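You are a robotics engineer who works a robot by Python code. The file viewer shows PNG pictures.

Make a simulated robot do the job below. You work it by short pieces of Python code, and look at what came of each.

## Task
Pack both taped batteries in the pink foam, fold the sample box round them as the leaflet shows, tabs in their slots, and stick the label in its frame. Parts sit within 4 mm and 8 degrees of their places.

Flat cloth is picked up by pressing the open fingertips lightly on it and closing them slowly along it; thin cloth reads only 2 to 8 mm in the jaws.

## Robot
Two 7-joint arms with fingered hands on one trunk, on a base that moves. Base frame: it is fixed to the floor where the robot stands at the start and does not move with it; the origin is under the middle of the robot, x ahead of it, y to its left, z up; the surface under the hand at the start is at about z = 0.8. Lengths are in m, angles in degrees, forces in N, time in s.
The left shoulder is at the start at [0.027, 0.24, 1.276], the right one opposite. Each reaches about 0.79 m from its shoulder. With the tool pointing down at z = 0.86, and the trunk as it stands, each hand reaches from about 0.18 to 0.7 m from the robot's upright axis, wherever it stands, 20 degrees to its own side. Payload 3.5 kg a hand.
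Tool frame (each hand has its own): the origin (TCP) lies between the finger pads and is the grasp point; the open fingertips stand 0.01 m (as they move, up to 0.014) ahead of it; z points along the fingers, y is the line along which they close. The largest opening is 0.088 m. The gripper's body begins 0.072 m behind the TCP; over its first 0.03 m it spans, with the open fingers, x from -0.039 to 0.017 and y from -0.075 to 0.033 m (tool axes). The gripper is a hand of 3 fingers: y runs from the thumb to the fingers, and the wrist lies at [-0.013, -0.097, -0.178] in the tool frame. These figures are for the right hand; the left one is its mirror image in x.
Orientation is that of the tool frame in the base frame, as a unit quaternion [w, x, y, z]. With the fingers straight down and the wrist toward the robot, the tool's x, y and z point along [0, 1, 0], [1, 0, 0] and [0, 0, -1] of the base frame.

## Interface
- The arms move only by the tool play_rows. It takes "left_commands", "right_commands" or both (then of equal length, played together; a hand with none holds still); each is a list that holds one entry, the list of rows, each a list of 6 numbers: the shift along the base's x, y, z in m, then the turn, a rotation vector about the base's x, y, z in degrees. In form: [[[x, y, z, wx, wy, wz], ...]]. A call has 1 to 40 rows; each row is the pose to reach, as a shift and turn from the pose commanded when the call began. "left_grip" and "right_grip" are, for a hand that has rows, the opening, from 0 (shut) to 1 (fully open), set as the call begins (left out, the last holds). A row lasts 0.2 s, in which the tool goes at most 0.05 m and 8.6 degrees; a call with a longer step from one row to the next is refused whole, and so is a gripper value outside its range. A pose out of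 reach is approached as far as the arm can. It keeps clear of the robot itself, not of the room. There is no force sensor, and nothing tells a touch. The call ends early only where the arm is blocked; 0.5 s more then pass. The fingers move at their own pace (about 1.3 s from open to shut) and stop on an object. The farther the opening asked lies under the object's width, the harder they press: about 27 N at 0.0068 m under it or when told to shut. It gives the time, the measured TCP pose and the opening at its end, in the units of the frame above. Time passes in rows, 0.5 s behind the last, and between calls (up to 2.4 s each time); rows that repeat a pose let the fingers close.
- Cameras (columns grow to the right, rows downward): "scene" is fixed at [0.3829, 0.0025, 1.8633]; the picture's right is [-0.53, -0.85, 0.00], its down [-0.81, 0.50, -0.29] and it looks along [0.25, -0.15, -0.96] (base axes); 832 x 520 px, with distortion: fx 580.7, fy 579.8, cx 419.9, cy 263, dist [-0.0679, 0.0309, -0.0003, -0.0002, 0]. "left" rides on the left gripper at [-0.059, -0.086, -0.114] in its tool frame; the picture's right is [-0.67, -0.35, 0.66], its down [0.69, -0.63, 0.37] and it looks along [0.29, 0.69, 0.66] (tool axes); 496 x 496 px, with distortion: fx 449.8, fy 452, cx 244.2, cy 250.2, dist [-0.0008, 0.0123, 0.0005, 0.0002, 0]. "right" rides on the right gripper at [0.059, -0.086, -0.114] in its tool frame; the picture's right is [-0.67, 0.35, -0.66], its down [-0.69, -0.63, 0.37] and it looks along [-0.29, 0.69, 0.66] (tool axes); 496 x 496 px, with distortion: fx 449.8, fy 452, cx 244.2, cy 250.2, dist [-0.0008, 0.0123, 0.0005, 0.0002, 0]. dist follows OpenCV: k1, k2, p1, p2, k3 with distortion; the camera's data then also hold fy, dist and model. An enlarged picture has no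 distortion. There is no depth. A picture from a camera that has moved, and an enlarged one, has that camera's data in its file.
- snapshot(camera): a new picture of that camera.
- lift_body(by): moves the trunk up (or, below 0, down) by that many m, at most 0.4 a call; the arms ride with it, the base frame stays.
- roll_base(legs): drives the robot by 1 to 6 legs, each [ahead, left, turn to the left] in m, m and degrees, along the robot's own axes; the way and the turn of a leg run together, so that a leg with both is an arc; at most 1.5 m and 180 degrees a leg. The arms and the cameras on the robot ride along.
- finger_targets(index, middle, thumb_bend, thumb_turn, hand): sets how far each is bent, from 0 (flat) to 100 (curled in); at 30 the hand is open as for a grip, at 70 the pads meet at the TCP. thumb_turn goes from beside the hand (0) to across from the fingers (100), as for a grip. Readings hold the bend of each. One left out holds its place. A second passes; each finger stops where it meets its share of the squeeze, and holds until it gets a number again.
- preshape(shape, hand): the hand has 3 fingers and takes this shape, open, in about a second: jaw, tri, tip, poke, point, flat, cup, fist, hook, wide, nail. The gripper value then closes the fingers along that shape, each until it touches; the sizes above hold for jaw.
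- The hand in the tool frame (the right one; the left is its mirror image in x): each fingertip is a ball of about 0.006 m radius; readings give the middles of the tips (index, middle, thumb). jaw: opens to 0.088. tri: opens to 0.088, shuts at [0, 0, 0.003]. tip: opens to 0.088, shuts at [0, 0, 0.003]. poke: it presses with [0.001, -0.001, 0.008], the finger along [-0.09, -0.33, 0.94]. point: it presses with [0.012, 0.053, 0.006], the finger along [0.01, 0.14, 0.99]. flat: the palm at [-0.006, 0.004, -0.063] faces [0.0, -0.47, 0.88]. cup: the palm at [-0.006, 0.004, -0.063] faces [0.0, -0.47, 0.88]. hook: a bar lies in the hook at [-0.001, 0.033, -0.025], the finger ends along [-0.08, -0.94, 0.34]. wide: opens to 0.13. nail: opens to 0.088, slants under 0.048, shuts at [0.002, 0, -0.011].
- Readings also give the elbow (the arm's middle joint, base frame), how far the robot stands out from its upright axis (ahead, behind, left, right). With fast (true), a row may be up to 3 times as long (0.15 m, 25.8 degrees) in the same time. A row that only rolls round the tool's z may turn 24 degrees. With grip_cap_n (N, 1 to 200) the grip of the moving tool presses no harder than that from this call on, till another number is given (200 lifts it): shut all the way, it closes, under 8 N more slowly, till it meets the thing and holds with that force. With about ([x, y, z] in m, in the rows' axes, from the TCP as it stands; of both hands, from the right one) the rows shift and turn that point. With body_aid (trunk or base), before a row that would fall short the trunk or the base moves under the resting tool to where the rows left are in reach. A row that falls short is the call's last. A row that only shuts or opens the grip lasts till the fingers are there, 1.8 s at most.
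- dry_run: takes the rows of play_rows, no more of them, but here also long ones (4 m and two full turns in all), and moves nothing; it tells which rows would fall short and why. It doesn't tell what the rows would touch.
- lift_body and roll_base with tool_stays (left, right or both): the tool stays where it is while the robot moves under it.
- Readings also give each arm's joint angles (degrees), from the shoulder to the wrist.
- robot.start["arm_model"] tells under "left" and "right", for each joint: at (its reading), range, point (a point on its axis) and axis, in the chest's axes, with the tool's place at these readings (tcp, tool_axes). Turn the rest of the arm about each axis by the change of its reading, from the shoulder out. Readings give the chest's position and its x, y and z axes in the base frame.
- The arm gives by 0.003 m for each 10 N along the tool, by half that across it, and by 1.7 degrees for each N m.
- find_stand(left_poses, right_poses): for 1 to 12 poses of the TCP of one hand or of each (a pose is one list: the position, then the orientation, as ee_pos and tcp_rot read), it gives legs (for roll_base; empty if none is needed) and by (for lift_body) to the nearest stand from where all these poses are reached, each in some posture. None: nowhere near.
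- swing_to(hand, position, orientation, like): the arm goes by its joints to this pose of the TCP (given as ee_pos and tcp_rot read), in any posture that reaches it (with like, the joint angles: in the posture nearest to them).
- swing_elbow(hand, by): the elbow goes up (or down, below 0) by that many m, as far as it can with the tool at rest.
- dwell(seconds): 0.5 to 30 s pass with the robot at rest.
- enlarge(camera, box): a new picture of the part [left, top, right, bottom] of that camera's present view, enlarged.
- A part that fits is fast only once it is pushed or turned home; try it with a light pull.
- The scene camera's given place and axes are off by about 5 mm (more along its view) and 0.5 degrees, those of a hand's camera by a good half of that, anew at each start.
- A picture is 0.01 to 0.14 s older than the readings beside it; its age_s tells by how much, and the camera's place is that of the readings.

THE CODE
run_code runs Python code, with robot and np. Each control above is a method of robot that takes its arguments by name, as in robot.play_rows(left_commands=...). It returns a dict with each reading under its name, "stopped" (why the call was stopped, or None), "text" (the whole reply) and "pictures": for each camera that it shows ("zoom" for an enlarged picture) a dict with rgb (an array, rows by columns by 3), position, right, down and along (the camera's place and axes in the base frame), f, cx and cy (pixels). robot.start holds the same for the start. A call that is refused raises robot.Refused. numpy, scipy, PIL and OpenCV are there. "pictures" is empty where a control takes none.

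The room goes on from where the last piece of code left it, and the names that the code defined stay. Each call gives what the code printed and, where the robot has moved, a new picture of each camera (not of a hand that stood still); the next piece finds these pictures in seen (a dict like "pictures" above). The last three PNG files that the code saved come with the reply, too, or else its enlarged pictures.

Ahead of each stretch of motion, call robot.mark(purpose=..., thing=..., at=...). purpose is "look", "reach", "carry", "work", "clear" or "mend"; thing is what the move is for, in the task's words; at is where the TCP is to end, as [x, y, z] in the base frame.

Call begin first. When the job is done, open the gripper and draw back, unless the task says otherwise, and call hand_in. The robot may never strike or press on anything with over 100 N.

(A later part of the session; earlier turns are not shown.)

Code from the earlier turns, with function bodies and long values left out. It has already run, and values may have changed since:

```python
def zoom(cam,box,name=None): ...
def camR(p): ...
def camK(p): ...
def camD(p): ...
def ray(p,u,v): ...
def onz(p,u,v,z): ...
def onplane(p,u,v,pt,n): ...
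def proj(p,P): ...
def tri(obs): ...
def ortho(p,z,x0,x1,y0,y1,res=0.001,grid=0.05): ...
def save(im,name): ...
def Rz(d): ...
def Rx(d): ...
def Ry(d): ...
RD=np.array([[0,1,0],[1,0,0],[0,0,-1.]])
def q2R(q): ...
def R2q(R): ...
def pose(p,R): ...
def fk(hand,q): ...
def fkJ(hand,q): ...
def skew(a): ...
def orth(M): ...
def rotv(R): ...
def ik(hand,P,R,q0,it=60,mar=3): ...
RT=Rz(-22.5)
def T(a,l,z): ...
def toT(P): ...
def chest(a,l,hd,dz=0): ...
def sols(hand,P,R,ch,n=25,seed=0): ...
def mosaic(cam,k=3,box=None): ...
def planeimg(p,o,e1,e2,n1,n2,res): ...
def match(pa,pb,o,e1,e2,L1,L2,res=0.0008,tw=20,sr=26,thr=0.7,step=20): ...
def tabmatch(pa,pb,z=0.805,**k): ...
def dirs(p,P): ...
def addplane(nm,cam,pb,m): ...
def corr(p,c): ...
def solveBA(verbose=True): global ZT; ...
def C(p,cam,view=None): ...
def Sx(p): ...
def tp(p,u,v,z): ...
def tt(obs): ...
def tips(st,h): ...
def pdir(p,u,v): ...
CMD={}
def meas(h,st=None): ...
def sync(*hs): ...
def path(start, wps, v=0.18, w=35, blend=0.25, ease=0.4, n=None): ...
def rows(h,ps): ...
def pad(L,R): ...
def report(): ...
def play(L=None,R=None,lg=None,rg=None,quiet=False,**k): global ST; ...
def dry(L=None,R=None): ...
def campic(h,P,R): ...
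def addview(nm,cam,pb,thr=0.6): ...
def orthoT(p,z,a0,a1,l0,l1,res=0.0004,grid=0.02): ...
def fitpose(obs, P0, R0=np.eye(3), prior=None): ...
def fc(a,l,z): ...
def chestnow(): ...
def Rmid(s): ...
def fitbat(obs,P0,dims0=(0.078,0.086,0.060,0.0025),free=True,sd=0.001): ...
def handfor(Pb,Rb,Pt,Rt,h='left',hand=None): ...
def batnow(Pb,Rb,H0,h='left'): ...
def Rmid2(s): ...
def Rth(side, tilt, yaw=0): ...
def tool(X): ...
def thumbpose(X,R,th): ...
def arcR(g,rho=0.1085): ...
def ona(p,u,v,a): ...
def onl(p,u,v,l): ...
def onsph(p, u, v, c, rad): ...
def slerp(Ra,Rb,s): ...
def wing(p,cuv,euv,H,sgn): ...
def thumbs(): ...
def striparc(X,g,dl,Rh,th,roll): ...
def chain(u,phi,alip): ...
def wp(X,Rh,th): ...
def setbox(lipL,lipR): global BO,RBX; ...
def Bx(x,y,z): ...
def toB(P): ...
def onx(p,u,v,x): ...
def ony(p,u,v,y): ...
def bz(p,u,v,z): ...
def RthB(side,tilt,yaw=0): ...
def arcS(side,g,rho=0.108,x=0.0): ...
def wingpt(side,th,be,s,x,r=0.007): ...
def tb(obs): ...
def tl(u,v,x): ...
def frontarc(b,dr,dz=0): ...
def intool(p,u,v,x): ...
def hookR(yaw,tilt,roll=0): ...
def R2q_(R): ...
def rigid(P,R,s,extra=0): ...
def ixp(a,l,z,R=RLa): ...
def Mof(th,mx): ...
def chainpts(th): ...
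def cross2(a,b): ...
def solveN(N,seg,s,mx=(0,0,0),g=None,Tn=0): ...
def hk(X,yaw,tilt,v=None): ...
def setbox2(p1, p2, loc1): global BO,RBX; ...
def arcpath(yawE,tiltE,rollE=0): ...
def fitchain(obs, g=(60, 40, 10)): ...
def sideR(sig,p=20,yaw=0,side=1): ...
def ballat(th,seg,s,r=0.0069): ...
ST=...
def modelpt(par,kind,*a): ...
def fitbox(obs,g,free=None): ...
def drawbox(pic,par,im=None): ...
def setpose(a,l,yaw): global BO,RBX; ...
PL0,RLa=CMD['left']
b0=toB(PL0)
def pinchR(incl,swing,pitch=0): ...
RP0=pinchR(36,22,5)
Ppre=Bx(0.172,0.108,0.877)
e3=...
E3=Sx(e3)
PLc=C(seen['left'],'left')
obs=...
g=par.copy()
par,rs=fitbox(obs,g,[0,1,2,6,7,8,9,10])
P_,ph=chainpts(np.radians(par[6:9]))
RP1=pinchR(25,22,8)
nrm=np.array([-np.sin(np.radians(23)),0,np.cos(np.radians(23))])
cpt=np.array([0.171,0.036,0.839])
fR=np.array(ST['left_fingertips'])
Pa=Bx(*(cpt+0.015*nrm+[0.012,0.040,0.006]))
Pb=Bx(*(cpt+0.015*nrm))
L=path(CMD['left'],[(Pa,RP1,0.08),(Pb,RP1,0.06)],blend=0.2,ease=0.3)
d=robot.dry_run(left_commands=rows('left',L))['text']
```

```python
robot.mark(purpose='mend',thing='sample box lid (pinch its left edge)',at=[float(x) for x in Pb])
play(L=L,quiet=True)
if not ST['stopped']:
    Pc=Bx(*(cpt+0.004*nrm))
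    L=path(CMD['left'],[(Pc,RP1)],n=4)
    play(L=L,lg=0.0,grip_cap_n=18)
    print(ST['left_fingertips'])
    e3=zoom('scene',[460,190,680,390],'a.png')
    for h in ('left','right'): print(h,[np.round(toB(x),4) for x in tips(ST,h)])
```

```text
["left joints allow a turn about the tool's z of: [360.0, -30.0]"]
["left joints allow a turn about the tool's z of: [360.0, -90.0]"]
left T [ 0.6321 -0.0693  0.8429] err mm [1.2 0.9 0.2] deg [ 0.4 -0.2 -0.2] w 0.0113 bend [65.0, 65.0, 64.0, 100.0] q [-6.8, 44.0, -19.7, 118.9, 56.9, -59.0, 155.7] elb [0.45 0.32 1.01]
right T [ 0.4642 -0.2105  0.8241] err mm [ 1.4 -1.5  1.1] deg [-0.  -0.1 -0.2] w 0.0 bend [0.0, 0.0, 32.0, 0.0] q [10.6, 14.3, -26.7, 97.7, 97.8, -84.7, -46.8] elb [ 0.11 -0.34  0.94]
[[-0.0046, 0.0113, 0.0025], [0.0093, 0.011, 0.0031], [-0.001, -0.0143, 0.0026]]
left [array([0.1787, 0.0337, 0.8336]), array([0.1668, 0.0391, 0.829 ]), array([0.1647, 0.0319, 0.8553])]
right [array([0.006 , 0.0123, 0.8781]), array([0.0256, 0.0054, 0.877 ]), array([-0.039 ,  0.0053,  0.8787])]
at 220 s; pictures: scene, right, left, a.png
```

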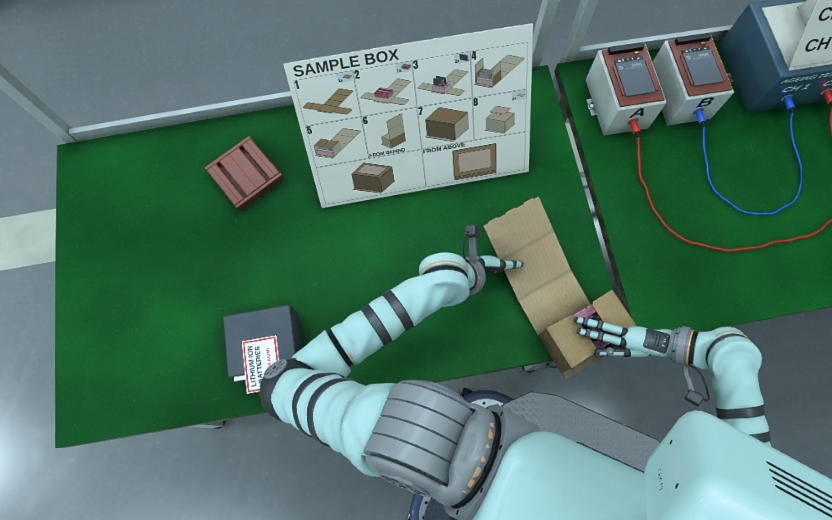

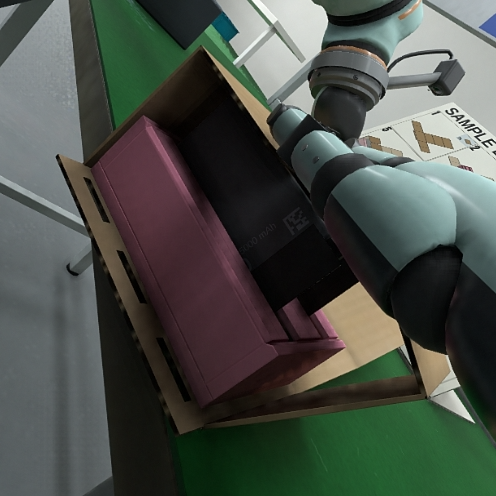

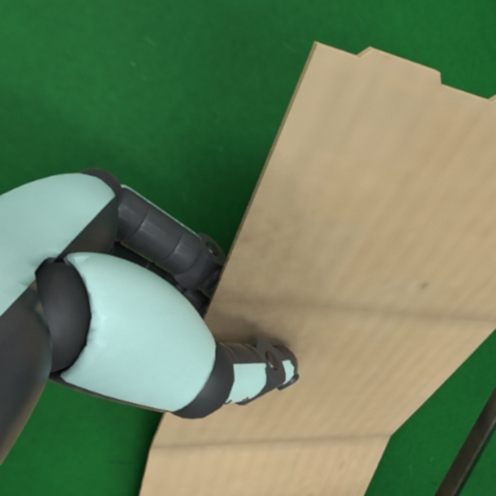

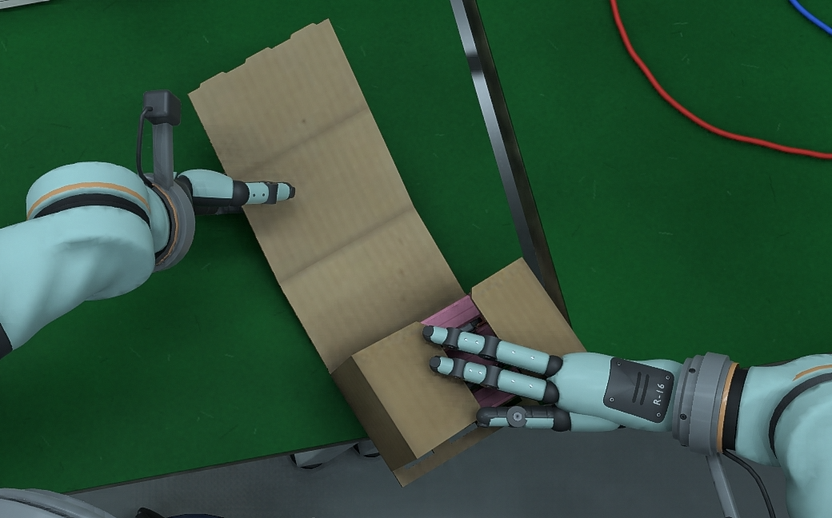

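```python
PL0,RLa=CMD['left'];PR0,RR0=CMD['right']
bL_=toB(PL0);RLbox=RBX.T@RLa
ixT=tips(ST,'right')[0];bI=toB(ixT);offR=PR0-ixT
a0,l0,y0=par[:3];yE=-5.0;dist=0.060
def boxat(s):
    u=np.linspace(0,s,50);yw=np.radians(y0+(yE-y0)*u**1.3)
    c=np.array([a0,l0])+dist*s*np.array([np.cos(yw).mean(),np.sin(yw).mean()])
    return T(c[0],c[1],0),RT@Rz(np.degrees(yw[-1]))
n_=11;ss=[0.5-0.5*np.cos(np.pi*k/n_) for k in range(1,n_+1)]
L=[];Rr=[]
for s_ in ss:
    o,Q=boxat(s_);L.append((o+Q@bL_,Q@RLbox));Rr.append((o+Q@bI+offR,RR0))
o,Q=boxat(1);print(toT(o))
mid=(Rr[-1][0]+(tips(ST,'right')[1]-PR0)-o)@Q;print('middle tip in box',mid)
slide=Q@np.array([-0.003-mid[0],0.019-mid[1],0]);print(slide@Q)
Rr+=path(Rr[-1],[(Rr[-1][0]+slide,RR0)],v=0.05,ease=0.3)
L,Rr=pad(L,Rr)
d=robot.dry_run(left_commands=rows('left',L),right_commands=rows('right',Rr))['text'];print(len(L),d[:100])
if d.startswith('every'):
    robot.mark(purpose='mend',thing='sample box (pull it back onto the table)',at=[float(x) for x in L[-1][0]])
    play(L=L,R=Rr,lg=0.0)
    e3=zoom('scene',[480,160,700,370],'a.png')
    BO,RBX=o,Q
    for h in ('left','right'): print(h,[np.round(toB(x),4) for x in tips(ST,h)])
```

```text
[ 0.5432 -0.1532  0.    ]
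middle tip in box [0.0266 0.0144 0.877 ]
[-0.0296  0.0046  0.    ]
16 every row is in reach
left fingertips at the last pose, as now bent (base frame): [[0.612, -0.401, 0
["left joints allow a turn about the tool's z of: [130.0, -80.0]", "right joints allow a turn about the tool's z of: [70.0, -360.0]"]
left T [ 0.715  -0.1298  0.8462] err mm [-0.1  2.3  3.5] deg [ 0.1 -0.5  0.1] w 0.0002 bend [71.0, 70.0, 70.0, 100.0] q [21.5, 45.9, -28.3, 87.3, 95.7, -64.2, 115.5] elb [0.56 0.25 1.03]
right T [ 0.5    -0.1943  0.825 ] err mm [ 2.  -0.2  2. ] deg [ 0.1 -0.  -0.3] w 0.0 bend [0.0, 0.0, 32.0, 0.0] q [18.2, 15.0, -33.8, 91.9, 97.3, -75.4, -47.5] elb [ 0.15 -0.36  0.95]
left [array([0.1728, 0.0338, 0.8441]), array([0.1624, 0.0399, 0.837 ]), array([0.1655, 0.0368, 0.8501])]
right [array([-0.0233,  0.0188,  0.8788]), array([-0.0038,  0.0203,  0.8782]), array([-0.0606, -0.0073,  0.8826])]
at 224 s; pictures: scene, right, left, a.png
```

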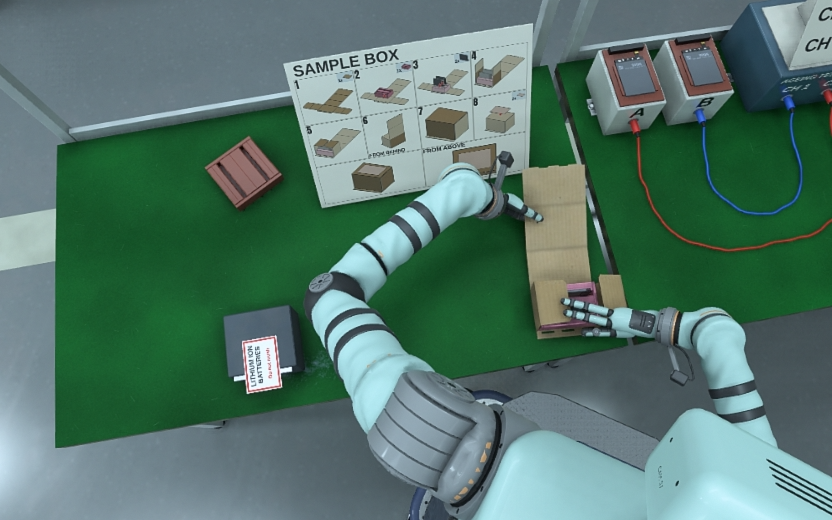

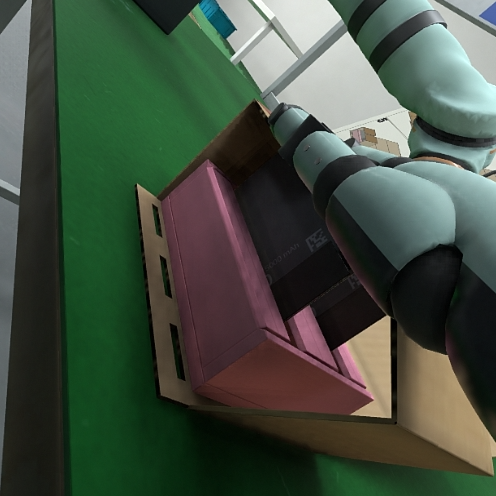

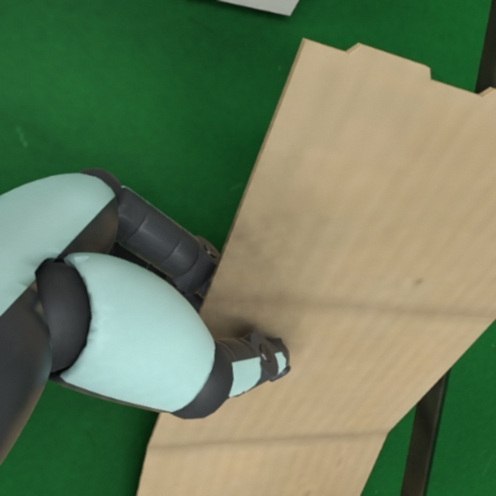

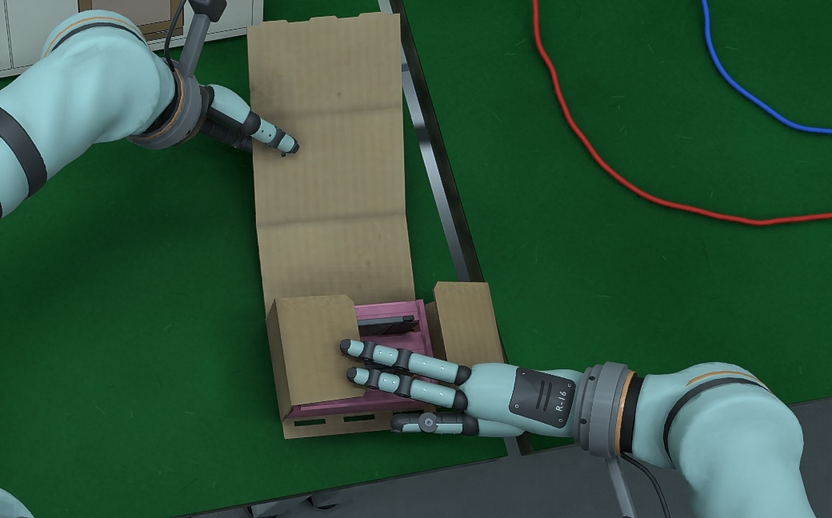

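```python
E3=Sx(e3);PLc=C(seen['left'],'left');PRc=C(seen['right'],'right')
obs=[(E3,285,439,'base',-0.0528,0.059),(E3,266,319,'ch',0,0.059),(E3,257,226,'ch',1,0.059),(E3,406,214,'ch',1,-0.059),(E3,248,27,'ch',3,0.059),(E3,400,14,'ch',3,-0.059),(E3,275,297,'wall',0.04,1),(E3,290,405,'wall',-0.04,1),(E3,487,282,'wall',0.04,-1),
(PLc,303,39,'ch',3,0.059),(PLc,387,431,'ch',1,-0.059),(PRc,137,184,'base',-0.0528,0.059),(PRc,160,398,'base',-0.0528,-0.059),(PRc,396,422,'wall',-0.04,-1),(PRc,493,474,'wall',0.04,-1),(PRc,256,100,'wall',-0.04,1)]
g=np.array([0.543,-0.153,-5,0,0,0,9,16,0,90,55]);par,rs=fitbox(obs,g,[0,1,2,6,7,8,9,10]);print(np.round(par,4));print(rs.tolist())
setpose(*par[:3]);P_,ph=chainpts(np.radians(par[6:9]));print(np.round(P_,4),np.degrees(ph))
print('right flap inner rear',np.round(onx(E3,437,282,0.04),4),np.round(bz(E3,433,290,0.874),4))
for h in ('left','right'): print(h,[np.round(toB(x),4) for x in tips(ST,h)])
print(np.round(toB(CMD['left'][0]),4))
e2=zoom('scene',[515,255,665,355],'a.png')
```

```text
[ 0.5431 -0.154  -4.2477  0.      0.      0.     10.1193 15.9146  0.5497 85.1349 59.8833]
[[-0.7, -0.7], [0.7, -0.3], [0.0, -0.6], [0.2, -0.7], [-0.4, -1.4], [0.2, -0.6], [0.1, -0.0], [0.7, -0.1], [1.2, 0.4], [-1.1, 1.4], [-0.9, 0.4], [0.3, -1.2], [0.1, -1.4], [1.5, -1.3], [2.8, 0.2], [-0.0, -2.2]]
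[[0.041  0.8024]
 [0.1134 0.8153]
 [0.1884 0.852 ]
 [0.2525 0.884 ]] [10.1193 26.034  26.5837]
right flap inner rear [ 0.04   -0.0523  0.8776] [ 0.0352 -0.0495  0.874 ]
left [array([0.1732, 0.0323, 0.8441]), array([0.1629, 0.0385, 0.837 ]), array([0.1659, 0.0355, 0.8501])]
right [array([-0.0231,  0.0199,  0.8788]), array([-0.0035,  0.0211,  0.8782]), array([-0.0607, -0.0057,  0.8826])]
[0.1699 0.0346 0.8427]
at 224 s; pictures: a.png
```

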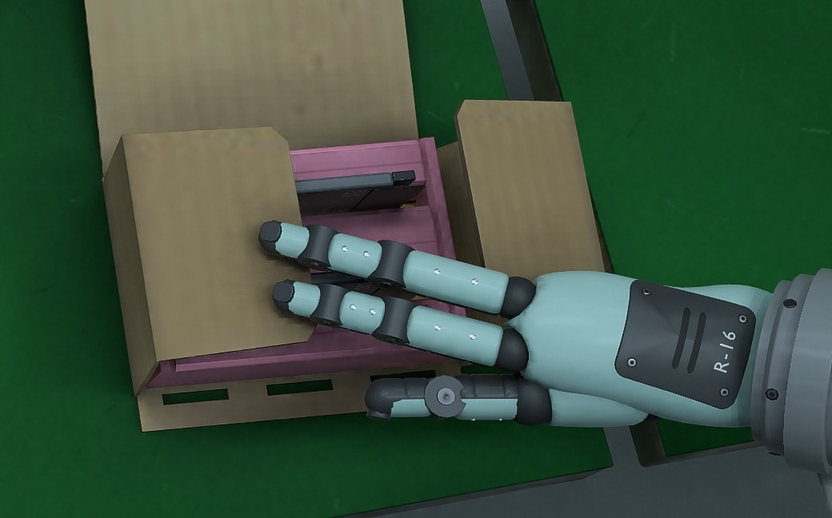

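```python
fM=np.array([0.002,0.031,0.003]);thM=np.array([-0.001,-0.0315,0.004]);idx_=np.array([-0.0047,0.0313,0.0033]);mid_=np.array([0.0085,0.0306,0.003])
RW=RBX@Rz(-80)@Ry(38)@RD
PL0,RLa=CMD['left'];n3=RBX@np.array([-np.sin(np.radians(25)),0,np.cos(np.radians(25))])
Lo=path((PL0,RLa),[(PL0+0.012*n3,RLa)],n=4)
def wallpt(tw,s=0.058,x=0.022):
    t=np.radians(tw);return Bx(x,-(0.059+s*np.cos(t)+0.0069*np.sin(t)),0.8024+s*np.sin(t)-0.0069*np.cos(t))
P1=Lo[-1][0]+RBX@[0.004,0.05,0.010]
Pov=thumbpose(Bx(0.024,-0.112,0.895),RW,fM)
w=[(P1,RLa,0.10),(Bx(0.125,0.085,0.925),slerp(RLa,RW,0.25)),(Bx(0.06,-0.02,0.945),slerp(RLa,RW,0.7)),Pov,thumbpose(Bx(0.022,-0.112,0.851),RW,fM)+(0.08,)]
L1=path(Lo[-1],w,v=0.16,w=38,blend=0.2,ease=0.4)
L2=path(L1[-1],[thumbpose(wallpt(t),RW,fM) for t in (58,66,74,82,88,92)],v=0.04,blend=0.1,ease=0.3)
L=Lo+L1+L2
for P,R in L: print(np.round(toB(P+R@idx_),3),np.round(toB(P+R@mid_),3),np.round(toB(P+R@thM),3))
PR0,RR0=CMD['right']
Rr=[(PR0,RR0)]*(len(L)-5)+path((PR0,RR0),[(PR0+RBX@[0,-0.004,0],RR0)],n=5)
print(len(L),robot.dry_run(left_commands=rows('left',L))['text'][:300])
print([(np.round(q),np.round(e,2)) for m,q,e in sols('left',*L[-1],chestnow(),12)[:4]])
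```

```text
[0.185 0.033 0.817] [0.174 0.039 0.813] [0.155 0.027 0.872]
[0.183 0.033 0.821] [0.172 0.039 0.817] [0.153 0.027 0.876]
[0.181 0.033 0.825] [0.17  0.039 0.821] [0.152 0.027 0.88 ]
[0.181 0.033 0.826] [0.17  0.039 0.822] [0.151 0.027 0.881]
[0.181 0.038 0.827] [0.17  0.044 0.823] [0.151 0.031 0.882]
[0.182 0.052 0.83 ] [0.171 0.058 0.826] [0.152 0.046 0.885]
[0.184 0.071 0.834] [0.172 0.077 0.83 ] [0.154 0.064 0.889]
[0.181 0.081 0.842] [0.17  0.088 0.838] [0.15  0.076 0.896]
[0.173 0.081 0.855] [0.163 0.089 0.851] [0.139 0.079 0.908]
[0.164 0.08  0.869] [0.156 0.089 0.865] [0.128 0.081 0.92 ]
[0.155 0.078 0.883] [0.148 0.088 0.878] [0.117 0.083 0.933]
[0.146 0.075 0.896] [0.14  0.086 0.891] [0.107 0.084 0.944]
[0.138 0.065 0.903] [0.133 0.077 0.898] [0.097 0.078 0.949]
[0.129 0.051 0.906] [0.127 0.063 0.901] [0.089 0.068 0.951]
[0.121 0.037 0.909] [0.12  0.049 0.904] [0.081 0.058 0.953]
[0.112 0.022 0.912] [0.113 0.035 0.907] [0.073 0.048 0.954]
[0.103 0.008 0.915] [0.106 0.02  0.91 ] [0.066 0.037 0.956]
[ 0.094 -0.006  0.917] [0.099 0.006 0.914] [0.059 0.027 0.957]
[ 0.085 -0.02   0.92 ] [ 0.091 -0.009  0.917] [0.052 0.017 0.959]
[ 0.076 -0.034  0.922] [ 0.083 -0.023  0.919] [0.046 0.006 0.961]
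[ 0.066 -0.047  0.922] [ 0.075 -0.037  0.919] [ 0.04  -0.004  0.959]
[ 0.057 -0.06   0.917] [ 0.067 -0.052  0.915] [ 0.034 -0.015  0.954]
[ 0.047 -0.073  0.912] [ 0.058 -0.066  0.91 ] [ 0.029 -0.026  0.949]
[ 0.038 -0.086  0.906] [ 0.05  -0.08   0.906] [ 0.023 -0.038  0.944]
[ 0.028 -0.099  0.901] [ 0.041 -0.094  0.901] [ 0.018 -0.049  0.939]
[ 0.02  -0.11   0.894] [ 0.033 -0.107  0.895] [ 0.014 -0.06   0.932]
[ 0.017 -0.113  0.881] [ 0.03  -0.11   0.882] [ 0.012 -0.063  0.92 ]
[ 0.016 -0.113  0.866] [ 0.029 -0.111  0.867] [ 0.011 -0.063  0.904]
[ 0.016 -0.113  0.854] [ 0.029 -0.111  0.855] [ 0.011 -0.063  0.893]
[ 0.015 -0.113  0.851] [ 0.028 -0.111  0.851] [ 0.01  -0.063  0.889]
[ 0.015 -0.111  0.85 ] [ 0.028 -0.108  0.851] [ 0.01  -0.061  0.888]
[ 0.015 -0.105  0.849] [ 0.028 -0.102  0.85 ] [ 0.01  -0.055  0.887]
[ 0.015 -0.098  0.848] [ 0.028 -0.095  0.849] [ 0.01  -0.048  0.886]
[ 0.015 -0.092  0.851] [ 0.028 -0.089  0.851] [ 0.01  -0.042  0.889]
[ 0.015 -0.086  0.854] [ 0.028 -0.083  0.855] [ 0.01  -0.036  0.892]
[ 0.015 -0.08   0.857] [ 0.028 -0.077  0.858] [ 0.01  -0.03   0.895]
[ 0.015 -0.073  0.859] [ 0.028 -0.07   0.86 ] [ 0.01  -0.023  0.897]
[ 0.015 -0.067  0.86 ] [ 0.028 -0.064  0.861] [ 0.01  -0.017  0.898]
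[ 0.015 -0.065  0.86 ] [ 0.028 -0.062  0.861] [ 0.01  -0.015  0.898]
39 every row is in reach
left fingertips at the last pose, as now bent (base frame): [[0.434, -0.393, 0.88], [0.446, -0.398, 0.878], [0.441, -0.389, 0.885]]
[(array([  49.,   21.,  -50.,   93.,   95., -129.,   59.]), array([0.59, 0.06, 1.04])), (array([  47.,   20.,  -48.,   93.,   95., -132.,   60.]), array([0.58, 0.05, 1.04])), (array([  37.,    7.,  -32.,   92.,   91., -154.,   61.]), array([0.52, 0.04, 0.99])), (array([ 35.,   2., -27.,  92., 129., 160., 101.]), array([0.5 , 0.03, 0.98]))]
at 224 s; pictures: scene
```

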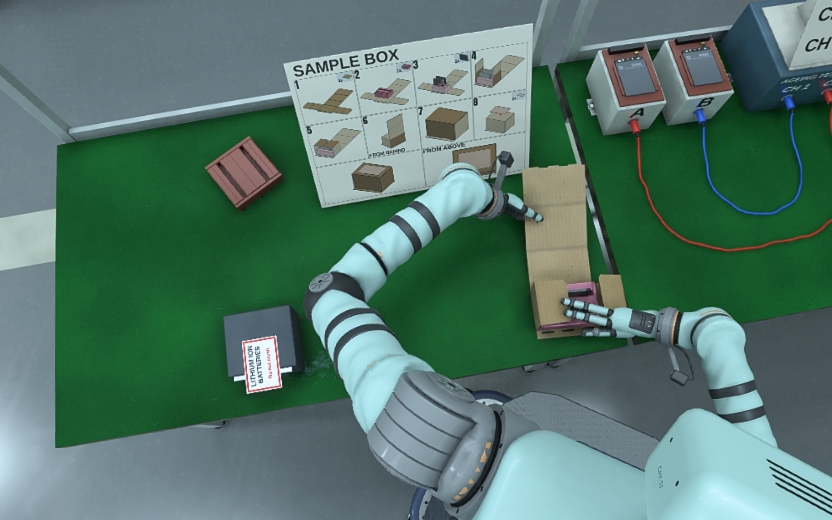

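```python
Pov=thumbpose(Bx(0.024,-0.116,0.897),RW,fM)
w=[(P1,RLa,0.10),(Bx(0.125,0.085,0.925),slerp(RLa,RW,0.25)),(Bx(0.06,-0.02,0.947),slerp(RLa,RW,0.7)),Pov,thumbpose(Bx(0.022,-0.116,0.851),RW,fM)+(0.08,)]
L1=path(Lo[-1],w,v=0.16,w=41,blend=0.2,ease=0.4)
L2=path(L1[-1],[thumbpose(wallpt(t),RW,fM) for t in (58,66,74,82,88,92)],v=0.045,blend=0.1,ease=0.3)
robot.mark(purpose='mend',thing='sample box right side wall (it slid outward)',at=[float(x) for x in L2[-1][0]])
L=Lo+L1+L2
Rr=[(PR0,RR0)]*(len(L)-5)+path((PR0,RR0),[(PR0+RBX@[0,-0.004,0],RR0)],n=5)
print(len(L))
play(L=L,R=Rr,lg=0.385)
e2=zoom('scene',[515,255,665,355],'a.png')
for h in ('left','right'): print(h,[np.round(toB(x),4) for x in tips(ST,h)])
```

```text
37
["left joints allow a turn about the tool's z of: [90.0, -60.0]", "right joints allow a turn about the tool's z of: [70.0, -90.0]"]
left T [ 0.5552 -0.1958  0.8837] err mm [-0.9  1.2  1.6] deg [-0.4 -0.2  0.1] w 0.0486 bend [48.0, 47.0, 49.0, 100.0] q [54.6, 26.4, -58.6, 94.8, 97.3, -118.9, 58.9] elb [0.61 0.06 1.07]
right T [ 0.499  -0.199   0.8246] err mm [ 1.3 -0.8  1.6] deg [ 0.1 -0.2 -0.4] w 0.0806 bend [1.0, 0.0, 32.0, 0.0] q [18.3, 15.5, -33.5, 91.8, 98.0, -75.7, -47.9] elb [ 0.15 -0.36  0.95]
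left [array([ 0.0146, -0.0645,  0.8623]), array([ 0.0288, -0.0608,  0.8626]), array([ 0.0102, -0.0149,  0.902 ])]
right [array([-0.024 ,  0.0151,  0.8787]), array([-0.0034,  0.0159,  0.8777]), array([-0.0615, -0.0104,  0.8822])]
at 233 s; pictures: scene, right, left, a.png
```

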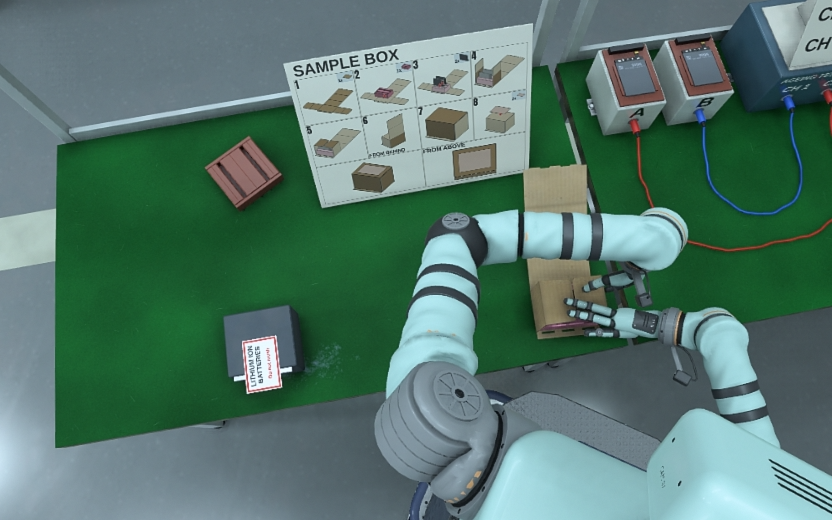

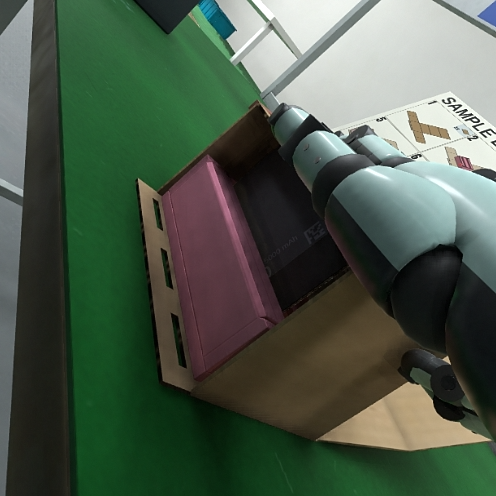

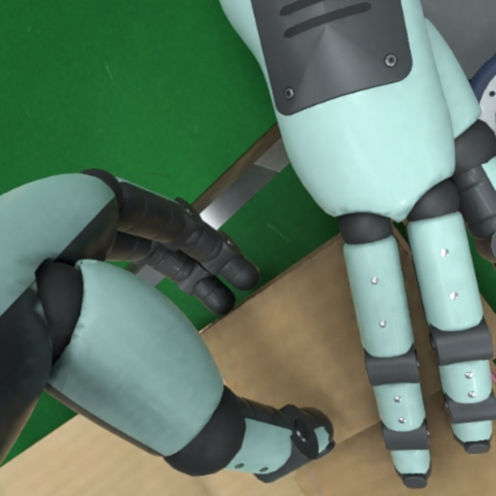

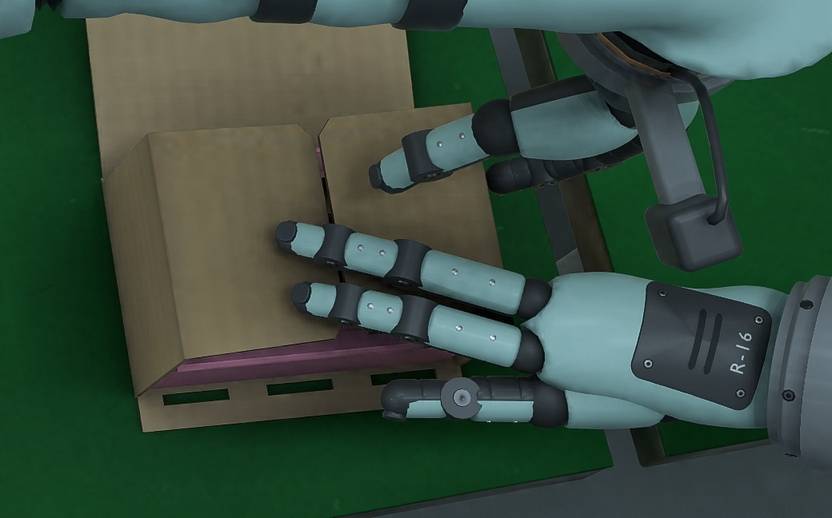

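```python
E2=Sx(e2);PLc=C(seen['left'],'left');PRc=C(seen['right'],'right');P0,R0=meas('left')
for nm,a_,b_ in [('th tip',(383,177),(314,428)),('th IP',(424,155),(290,446)),('th MCP',(493,125),(205,428)),('idx tip',(503,177),(241,272))]:
    X,e=tri([(E2,*a_),(PLc,*b_)]);print(nm,np.round(R0.T@(X-P0),4),np.round(1000*max(e),1))
print(ST['left_fingertips'])
obs=[(E2,143,432,'base',-0.0528,0.059),(E2,102,180,'ch',0,0.059),(E2,149,133,'wall',0.04,1),(E2,185,360,'wall',-0.04,1),(E2,471,103,'wall',0.04,-1),
(PRc,138,178,'base',-0.0528,0.059),(PRc,163,381,'base',-0.0528,-0.059),(PRc,317,440,'ch',0,-0.059),(PRc,410,450,'ch',1,-0.059),(PLc,198,333,'wall',0.04,-1)]
g=par.copy();g[9:]=90;par,rs=fitbox(obs,g,[0,1,2,6,9,10]);print(np.round(par,4));print(rs.tolist())
print('foam front',[np.round(bz(E2,u,v,0.835),4) for u,v in [(178,374),(330,361)]],[np.round(bz(PRc,u,v,0.8032),4) for u,v in [(163,200),(196,378)]])
```

```text
th tip [ 0.0003 -0.0302  0.0057] 0.1
th IP [-0.0013 -0.0392 -0.0169] 1.4
th MCP [-0.0001 -0.0363 -0.0433] 0.6
idx tip [-0.0043  0.0331  0.0017] 0.0
[[-0.0047, 0.0314, 0.0028], [0.0099, 0.0303, 0.0033], [-0.0003, -0.0321, 0.0016]]
[ 0.5429 -0.1537 -3.5413  0.      0.      0.     13.2681 15.9146  0.5497 93.0562 92.0442]
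[[-0.1, -0.0], [0.5, 0.0], [-0.1, -0.3], [0.1, -0.2], [-0.2, -0.4], [-1.0, -1.0], [-0.5, 0.1], [-0.5, -0.2], [0.3, 0.5], [-0.9, 0.5]]
foam front [array([-0.0393,  0.0501,  0.835 ]), array([-0.0392, -0.0036,  0.835 ])] [array([-0.0361,  0.0544,  0.8032]), array([-0.035 , -0.0523,  0.8032])]
at 233 s; pictures: none, as the robot has not moved
```

```python
setpose(*par[:3])
THK=[(np.array([-0.0003,-0.0318,0.002]),0.006),(np.array([-0.001,-0.040,-0.019]),0.0075),(np.array([0,-0.037,-0.045]),0.009),(np.array([0,-0.032,-0.07]),0.013)]
THP=[(a[0]+(b[0]-a[0])*t,a[1]+(b[1]-a[1])*t) for a,b in zip(THK,THK[1:]) for t in np.linspace(0,1,12)]
thT=THK[0][0];idx_=np.array([-0.0047,0.0314,0.0028]);mid_=np.array([0.0099,0.0303,0.0033])
def lidgap(P,R,th):
    Pc,ph=chainpts(np.radians(th));n=np.array([-np.sin(ph[1]),np.cos(ph[1])]);best=(1,None)
    for c,r_ in THP:
        X=toB(P+R@c);d=-(np.array([X[0],X[2]])-Pc[1])@n-0.0009;dy=X[1]-0.059
        if dy>=r_: continue
        g_=d-(r_ if dy<=0 else np.sqrt(r_*r_-dy*dy))
        if g_<best[0]: best=(g_,X)
    return best
def lidpose(th,s,y,sig,p,gap=0,yaw=0):
    Pc,ph=chainpts(np.radians(th));u=np.array([np.cos(ph[1]),np.sin(ph[1])]);n=np.array([-u[1],u[0]]);R=sideR(sig,p,yaw)
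    X=Pc[1]+s*u-0.0069*n;P=Bx(X[0],y,X[1])-R@thT;g_,_=lidgap(P,R,th)
    return P+RBX@np.array([n[0],0,n[1]])*(g_-gap),R
SW=[((9,15,0),0.072,0.040,3,15),((18,19,0),0.069,0.036,6,15),((30,24,0),0.065,0.032,12,15),((42,29,0),0.060,0.029,19,14),((54,34,0),0.055,0.027,26,14),((66,37,0),0.051,0.025,33,13),((78,39,0),0.048,0.024,39,13),((88,42,0),0.046,0.023,42,12),((90,50,0),0.045,0.023,38,12),((90,58,0),0.045,0.023,33,12),((90,67,0),0.045,0.023,29,12)]
Rent=sideR(3,15);Pent=Bx(0.188,0.040,0.826)-Rent@thT
print('entry gap',lidgap(Pent,Rent,(9,15,0)))
sw=[lidpose(*a) for a in SW]
for (P,R),a in zip([(Pent,Rent)]+sw,[None]+SW): print(a,np.round(toB(P+R@thT),4),np.round(toB(P+R@idx_),4),np.round(toB(P+R@mid_),4),'wrist',np.round(toT(P+R@[0.013,-0.097,-0.178]),3))
PL0,RLa=CMD['left']
w=[(PL0+RBX@[0,-0.008,0.008],RLa,0.06),(PL0+RBX@[0.008,-0.008,0.05],RLa,0.12),(Bx(0.09,0.03,0.95),slerp(RLa,Rent,0.45)),(Bx(0.185,0.105,0.895),slerp(RLa,Rent,0.85)),(Pent+RBX@[-0.003,0.05,0.008],Rent,0.13),(Pent+RBX@[0,0.028,0.0],Rent,0.08),(Pent,Rent,0.06)]
L1=path(CMD['left'],w,v=0.17,w=41,blend=0.15,ease=0.4)
L2=path(L1[-1],sw,v=0.075,w=30,blend=0.15,ease=0.4)
for P,R in L1: print(np.round(toB(P+R@thT),3),np.round(toB(P+R@idx_),3),np.round(toB(P+R@mid_),3))
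print(len(L1),len(L2),robot.dry_run(left_commands=rows('left',(L1+L2)[:40]))['text'][:300])
print(robot.dry_run(left_commands=rows('left',L1[1::2]+L2))['text'][:300])
```

```text
entry gap (np.float64(0.001596756819585949), array([0.1798, 0.06  , 0.8325]))
None [0.188 0.04  0.826] [0.2513 0.0389 0.8268] [0.2495 0.0422 0.8127] wrist [0.678 0.055 0.863]
((9, 15, 0), 0.072, 0.04, 3, 15) [0.1865 0.04   0.8271] [0.2499 0.0389 0.8279] [0.248  0.0422 0.8138] wrist [0.677 0.055 0.864]
((18, 19, 0), 0.069, 0.036, 6, 15) [0.1777 0.036  0.8511] [0.241  0.0358 0.8488] [0.2384 0.039  0.8347] wrist [0.667 0.051 0.892]
((30, 24, 0), 0.065, 0.032, 12, 15) [0.159 0.032 0.88 ] [0.2217 0.0335 0.8713] [0.2176 0.0367 0.8576] wrist [0.648 0.046 0.927]
((42, 29, 0), 0.06, 0.029, 19, 14) [0.1326 0.029  0.9023] [0.1938 0.0322 0.8862] [0.188 0.035 0.873] wrist [0.622 0.043 0.954]
((54, 34, 0), 0.055, 0.027, 26, 14) [0.1019 0.027  0.9163] [0.1606 0.032  0.893 ] [0.1532 0.0345 0.8807] wrist [0.593 0.041 0.976]
((66, 37, 0), 0.051, 0.025, 33, 13) [0.0717 0.025  0.9221] [0.1271 0.0311 0.8919] [0.1182 0.0333 0.8805] wrist [0.565 0.04  0.986]
((78, 39, 0), 0.048, 0.024, 39, 13) [0.0425 0.024  0.9212] [0.0944 0.0314 0.8856] [0.0844 0.0333 0.8751] wrist [0.538 0.039 0.992]
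((88, 42, 0), 0.046, 0.023, 42, 12) [0.0193 0.023  0.9155] [0.0692 0.0303 0.8772] [0.0586 0.0319 0.8672] wrist [0.517 0.04  0.986]
((90, 50, 0), 0.045, 0.023, 38, 12) [0.011  0.023  0.9101] [0.0635 0.0296 0.8753] [0.0536 0.0313 0.8646] wrist [0.506 0.042 0.977]
((90, 58, 0), 0.045, 0.023, 33, 12) [0.0065 0.023  0.9056] [0.0619 0.0286 0.8754] [0.053  0.0305 0.8639] wrist [0.5   0.043 0.967]
((90, 67, 0), 0.045, 0.023, 29, 12) [0.0023 0.023  0.8998] [0.0597 0.0278 0.8735] [0.0516 0.0298 0.8614] wrist [0.494 0.045 0.957]
[ 0.011 -0.019  0.902] [ 0.015 -0.068  0.863] [ 0.029 -0.064  0.863]
[ 0.012 -0.023  0.911] [ 0.016 -0.073  0.871] [ 0.03  -0.069  0.872]
[ 0.016 -0.025  0.932] [ 0.019 -0.074  0.892] [ 0.034 -0.07   0.893]
[ 0.021 -0.021  0.949] [ 0.026 -0.071  0.91 ] [ 0.04  -0.067  0.91 ]
[ 0.028 -0.01   0.95 ] [ 0.036 -0.063  0.916] [ 0.05  -0.057  0.916]
[0.035 0.002 0.951] [ 0.048 -0.053  0.921] [ 0.061 -0.046  0.92 ]
[0.041 0.013 0.951] [ 0.059 -0.042  0.926] [ 0.072 -0.035  0.923]
[0.048 0.024 0.951] [ 0.071 -0.032  0.931] [ 0.083 -0.023  0.927]
[0.055 0.034 0.952] [ 0.083 -0.02   0.936] [ 0.093 -0.011  0.931]
[0.062 0.044 0.952] [ 0.095 -0.009  0.941] [0.104 0.001 0.935]
[0.069 0.053 0.951] [0.108 0.004 0.943] [0.116 0.014 0.936]
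[0.081 0.063 0.943] [0.125 0.017 0.938] [0.131 0.027 0.93 ]
[0.094 0.072 0.933] [0.142 0.031 0.931] [0.147 0.04  0.922]
[0.108 0.081 0.924] [0.159 0.045 0.924] [0.163 0.054 0.913]
[0.121 0.09  0.915] [0.176 0.059 0.916] [0.179 0.068 0.905]
[0.135 0.099 0.906] [0.193 0.074 0.908] [0.195 0.082 0.896]
[0.149 0.107 0.897] [0.209 0.088 0.9  ] [0.21  0.095 0.887]
[0.161 0.105 0.88 ] [0.223 0.092 0.882] [0.223 0.098 0.869]
[0.172 0.098 0.858] [0.235 0.091 0.86 ] [0.234 0.095 0.846]
[0.183 0.09  0.838] [0.246 0.088 0.839] [0.244 0.091 0.825]
[0.187 0.077 0.829] [0.25  0.076 0.83 ] [0.248 0.079 0.816]
[0.188 0.064 0.826] [0.251 0.063 0.827] [0.249 0.066 0.813]
[0.188 0.052 0.826] [0.251 0.051 0.827] [0.249 0.054 0.813]
[0.188 0.043 0.826] [0.251 0.042 0.827] [0.249 0.045 0.813]
[0.188 0.04  0.826] [0.251 0.039 0.827] [0.249 0.042 0.813]
25 19 every row is in reach
left fingertips at the last pose, as now bent (base frame): [[0.528, -0.356, 0.883], [0.52, -0.349, 0.872], [0.479, -0.34, 0.919]]
every row is in reach
left fingertips at the last pose, as now bent (base frame): [[0.508, -0.35, 0.876], [0.503, -0.344, 0.863], [0.455, -0.329, 0.901]]
at 233 s; pictures: scene
```

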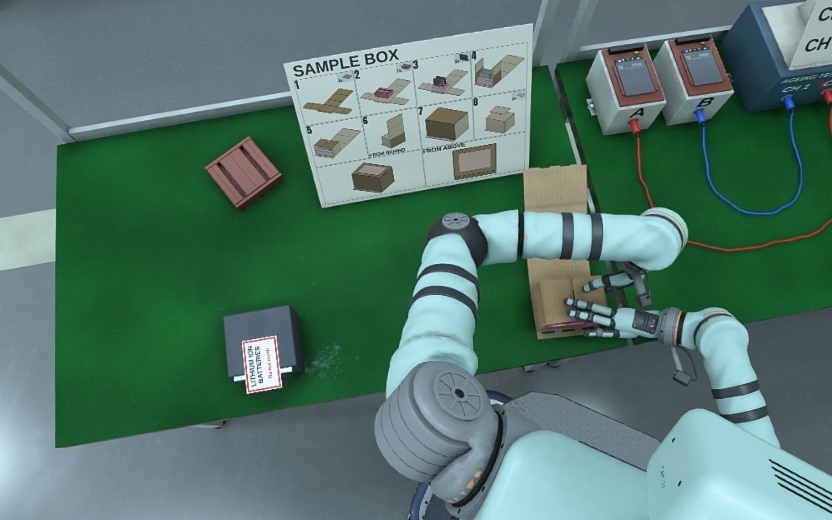

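```python
SW=[(a[0],a[1],0.025,a[3],a[4]) for a in SW]
sw=[lidpose(*a) for a in SW]
Pent=Bx(0.189,0.025,0.826)-Rent@thT
w=[(PL0+RBX@[0,-0.008,0.008],RLa,0.06),(PL0+RBX@[0.008,-0.008,0.05],RLa,0.12),(Bx(0.09,0.03,0.95),slerp(RLa,Rent,0.45)),(Bx(0.185,0.105,0.895),slerp(RLa,Rent,0.85)),(Pent+RBX@[-0.003,0.065,0.008],Rent,0.13),(Pent+RBX@[0,0.043,0.0],Rent,0.08),(Pent,Rent,0.07)]
L1=path(CMD['left'],w,v=0.17,w=41,blend=0.15,ease=0.4)
L2=path(L1[-1],sw[1:6],v=0.085,w=30,blend=0.15,ease=0.4)
L=L1+L2;print(len(L))
d=robot.dry_run(left_commands=rows('left',L))['text'];print(d[:100])
if d.startswith('every'):
    robot.mark(purpose='work',thing='sample box back wall (fold it up)',at=[float(x) for x in L[-1][0]])
    play(L=L)
    e2=zoom('scene',[495,235,675,355],'a.png')
    for h in ('left','right'): print(h,[np.round(toB(x),4) for x in tips(ST,h)])
```

```text
38
every row is in reach
left fingertips at the last pose, as now bent (base frame): [[0.57, -0.376, 0.
["left joints allow a turn about the tool's z of: [330.0, -60.0]"]
left T [ 0.642  -0.1277  0.9083] err mm [-0.8  1.2  2.9] deg [ 0.2 -0.5  0.2] w 0.0504 bend [48.0, 47.0, 46.0, 100.0] q [-10.5, 13.3, -5.6, 121.7, 44.6, -56.3, 104.8] elb [0.35 0.23 0.94]
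right T [ 0.4994 -0.1986  0.8245] err mm [ 1.7 -0.4  1.5] deg [ 0.1 -0.1 -0.3] w 0.0806 bend [0.0, 0.0, 32.0, 0.0] q [18.4, 15.4, -33.5, 91.3, 98.3, -75.7, -48.2] elb [ 0.15 -0.36  0.95]
left [array([0.1264, 0.0324, 0.8951]), array([0.1176, 0.0346, 0.8836]), array([0.0711, 0.0251, 0.9235])]
right [array([-0.0237,  0.0152,  0.8778]), array([-0.0023,  0.0159,  0.8768]), array([-0.061 , -0.0095,  0.8821])]
at 241 s; pictures: scene, left, a.png
```

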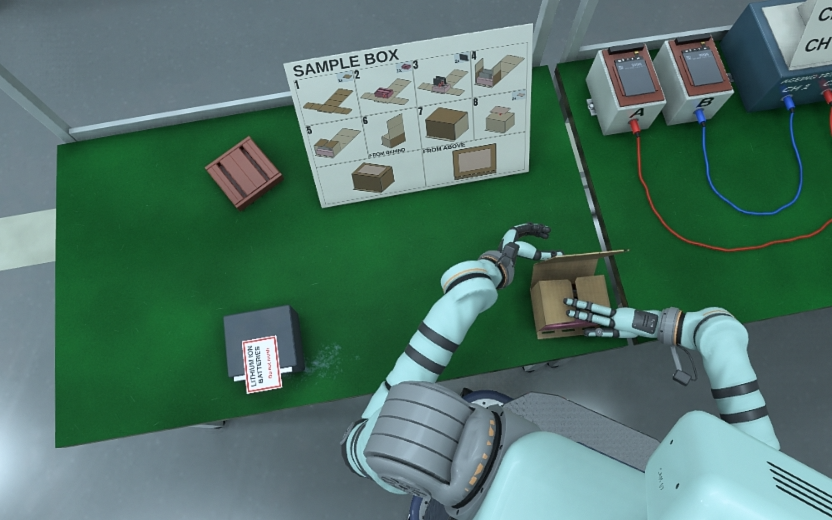

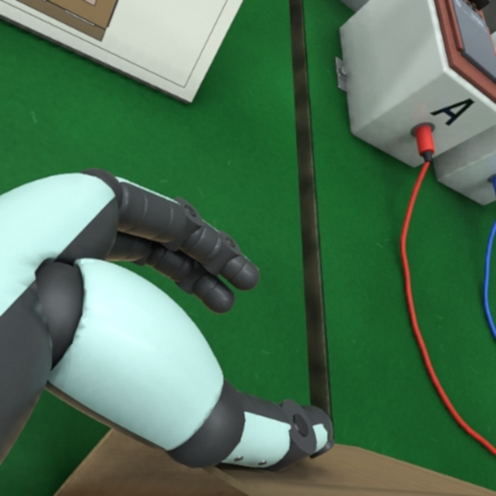

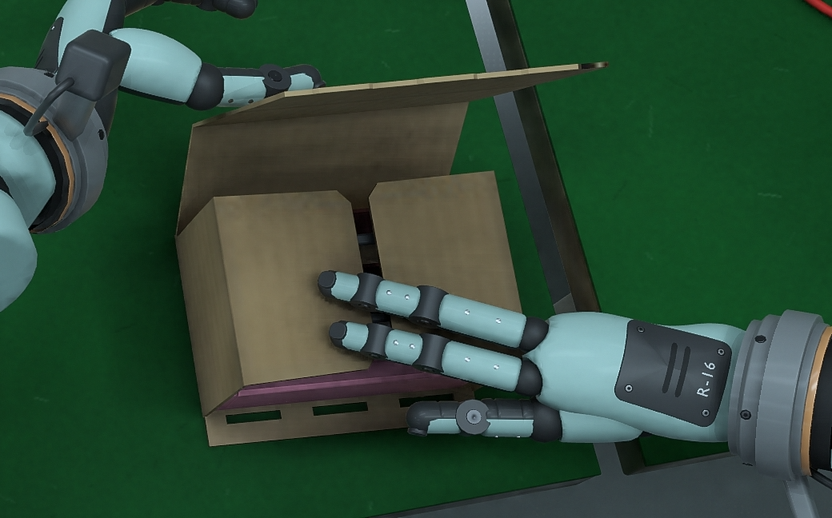

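```python
E2=Sx(e2)
lp=bz(E2,209,446,0.8032);print('lipL',np.round(lp,4),fitchain([(E2,193,126,1,0.059),(E2,287,94,3,0.059),(E2,606,64,3,-0.059)]))
L=path(CMD['left'],sw[6:],v=0.07,w=30,blend=0.15,ease=0.4)
d=robot.dry_run(left_commands=rows('left',L))['text'];print(len(L),d[:100])
if d.startswith('every') and np.linalg.norm(lp[:2]-[-0.0528,0.059])<0.003:
    robot.mark(purpose='work',thing='sample box back wall and lid (fold them over)',at=[float(x) for x in L[-1][0]])
    play(L=L)
    e2=zoom('scene',[495,245,675,365],'a.png')
    pr=robot.snapshot(camera='right')['pictures']['right'];save(pr['rgb'],'b.png')
    for h in ('left','right'): print(h,[np.round(toB(x),4) for x in tips(ST,h)])
```

```text
lipL [-0.0528  0.0591  0.8032] (array([64.9, 30.4, 15.8]), array([-0.1,  0. , -3.4,  0.2,  2.3, -0.1]))
9 every row is in reach
left fingertips at the last pose, as now bent (base frame): [[0.509, -0.348, 0
["left joints allow a turn about the tool's z of: [310.0, -70.0]"]
left T [ 0.5734 -0.1245  0.8858] err mm [-1.3  0.9  0.9] deg [ 0.1 -0.3  0.3] w 0.0491 bend [48.0, 47.0, 48.0, 99.0] q [-21.8, 13.7, -15.2, 124.8, 32.1, -40.8, 100.9] elb [0.3  0.26 0.95]
right T [ 0.499  -0.1987  0.8245] err mm [ 1.3 -0.5  1.5] deg [ 0.1 -0.2 -0.4] w 0.0806 bend [0.0, 0.0, 32.0, 0.0] q [18.4, 15.4, -33.5, 91.3, 98.2, -75.7, -48.1] elb [ 0.15 -0.36  0.95]
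left [array([0.0584, 0.0308, 0.8745]), array([0.0504, 0.0328, 0.8624]), array([0.0008, 0.0253, 0.9002])]
right [array([-0.0228,  0.0144,  0.8776]), array([-0.0028,  0.0157,  0.8769]), array([-0.0614, -0.0096,  0.8821])]
at 243 s; pictures: scene, left, a.png, b.png
```

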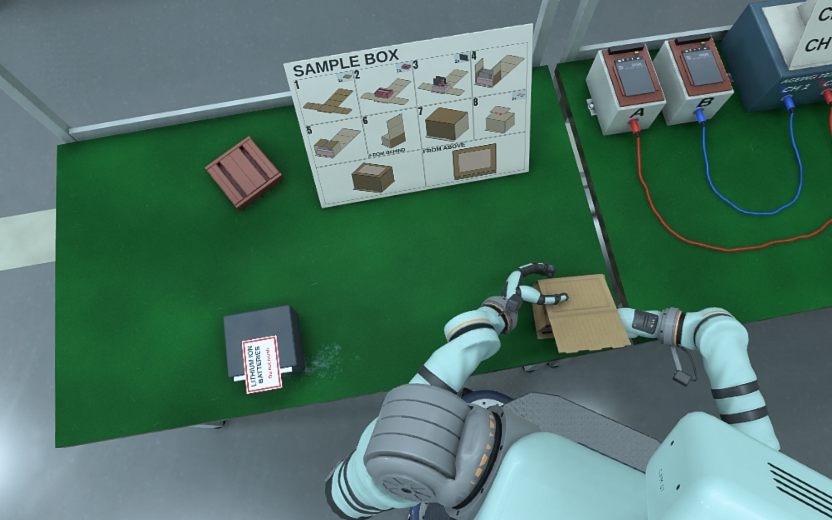

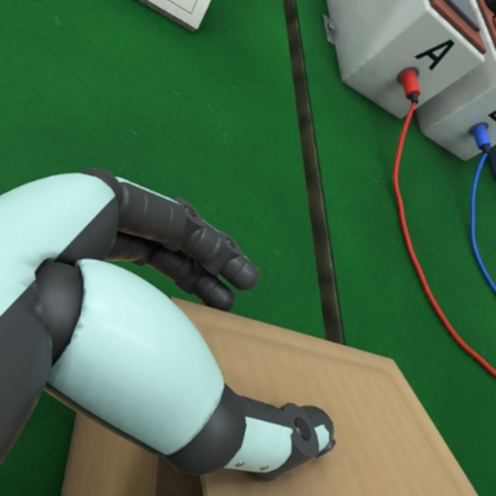

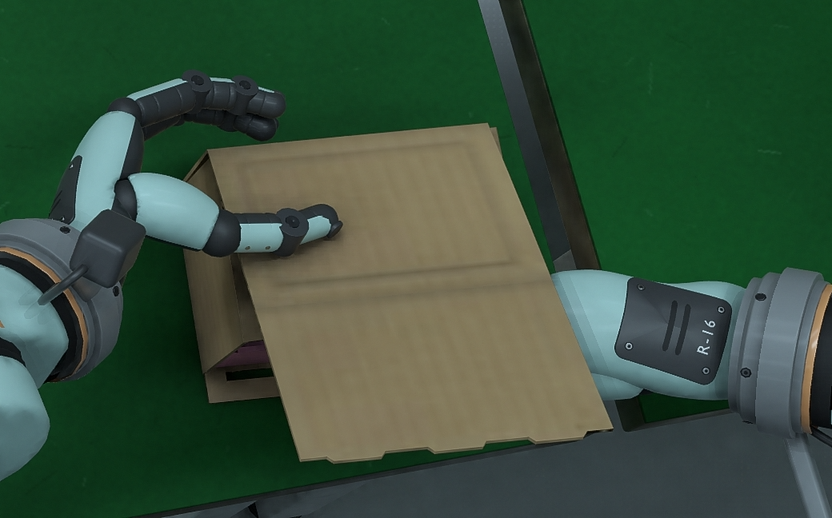

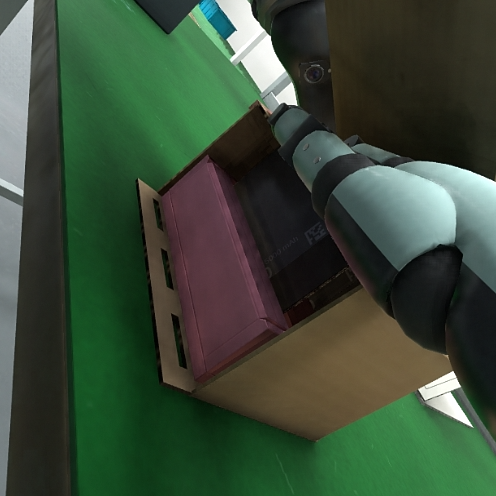

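```python
E2=Sx(e2);PLc=C(seen['left'],'left');PRc=C(pr,'right')
obs=[(E2,207,150,1,0.059),(E2,487,123,1,-0.059),(E2,301,461,3,0.059),(E2,612,430,3,-0.059),(PLc,172,297,1,0.059),(PLc,393,359,1,-0.059)]
t_,rs=fitchain(obs,(90,67,0));print(t_,rs)
print('lid crease L',tb([(E2,207,150),(PLc,172,297)]),'R',tb([(E2,487,123),(PLc,393,359)]))
print('lipL',np.round(bz(E2,209,403,0.8032),4),'right wall rear top',np.round(bz(E2,497,127,0.872),4))
print('right wall front edge',[np.round(onx(PRc,u,v,-0.04),4) for u,v in [(195,392),(361,286)]])
print(np.round(chainpts(np.radians(t_))[0],4))
```

```text
[89.1 65.3 -0. ] [-0.2 -3.1  1.1 -2.6 -2.4 -0.7 -0.4 -0.  -1.3  3.6 -1.2  2.9]
lid crease L (array([0.0401, 0.061 , 0.8815]), 0.9) R (array([ 0.0417, -0.0576,  0.8777]), 1.1)
lipL [-0.053   0.059   0.8032] right wall rear top [ 0.0399 -0.0635  0.872 ]
right wall front edge [array([-0.04  , -0.0599,  0.8052]), array([-0.04  , -0.0629,  0.87  ])]
[[ 0.041   0.8024]
 [ 0.0422  0.8759]
 [-0.0331  0.912 ]
 [-0.0978  0.943 ]]
at 243 s; pictures: none, as the robot has not moved
```

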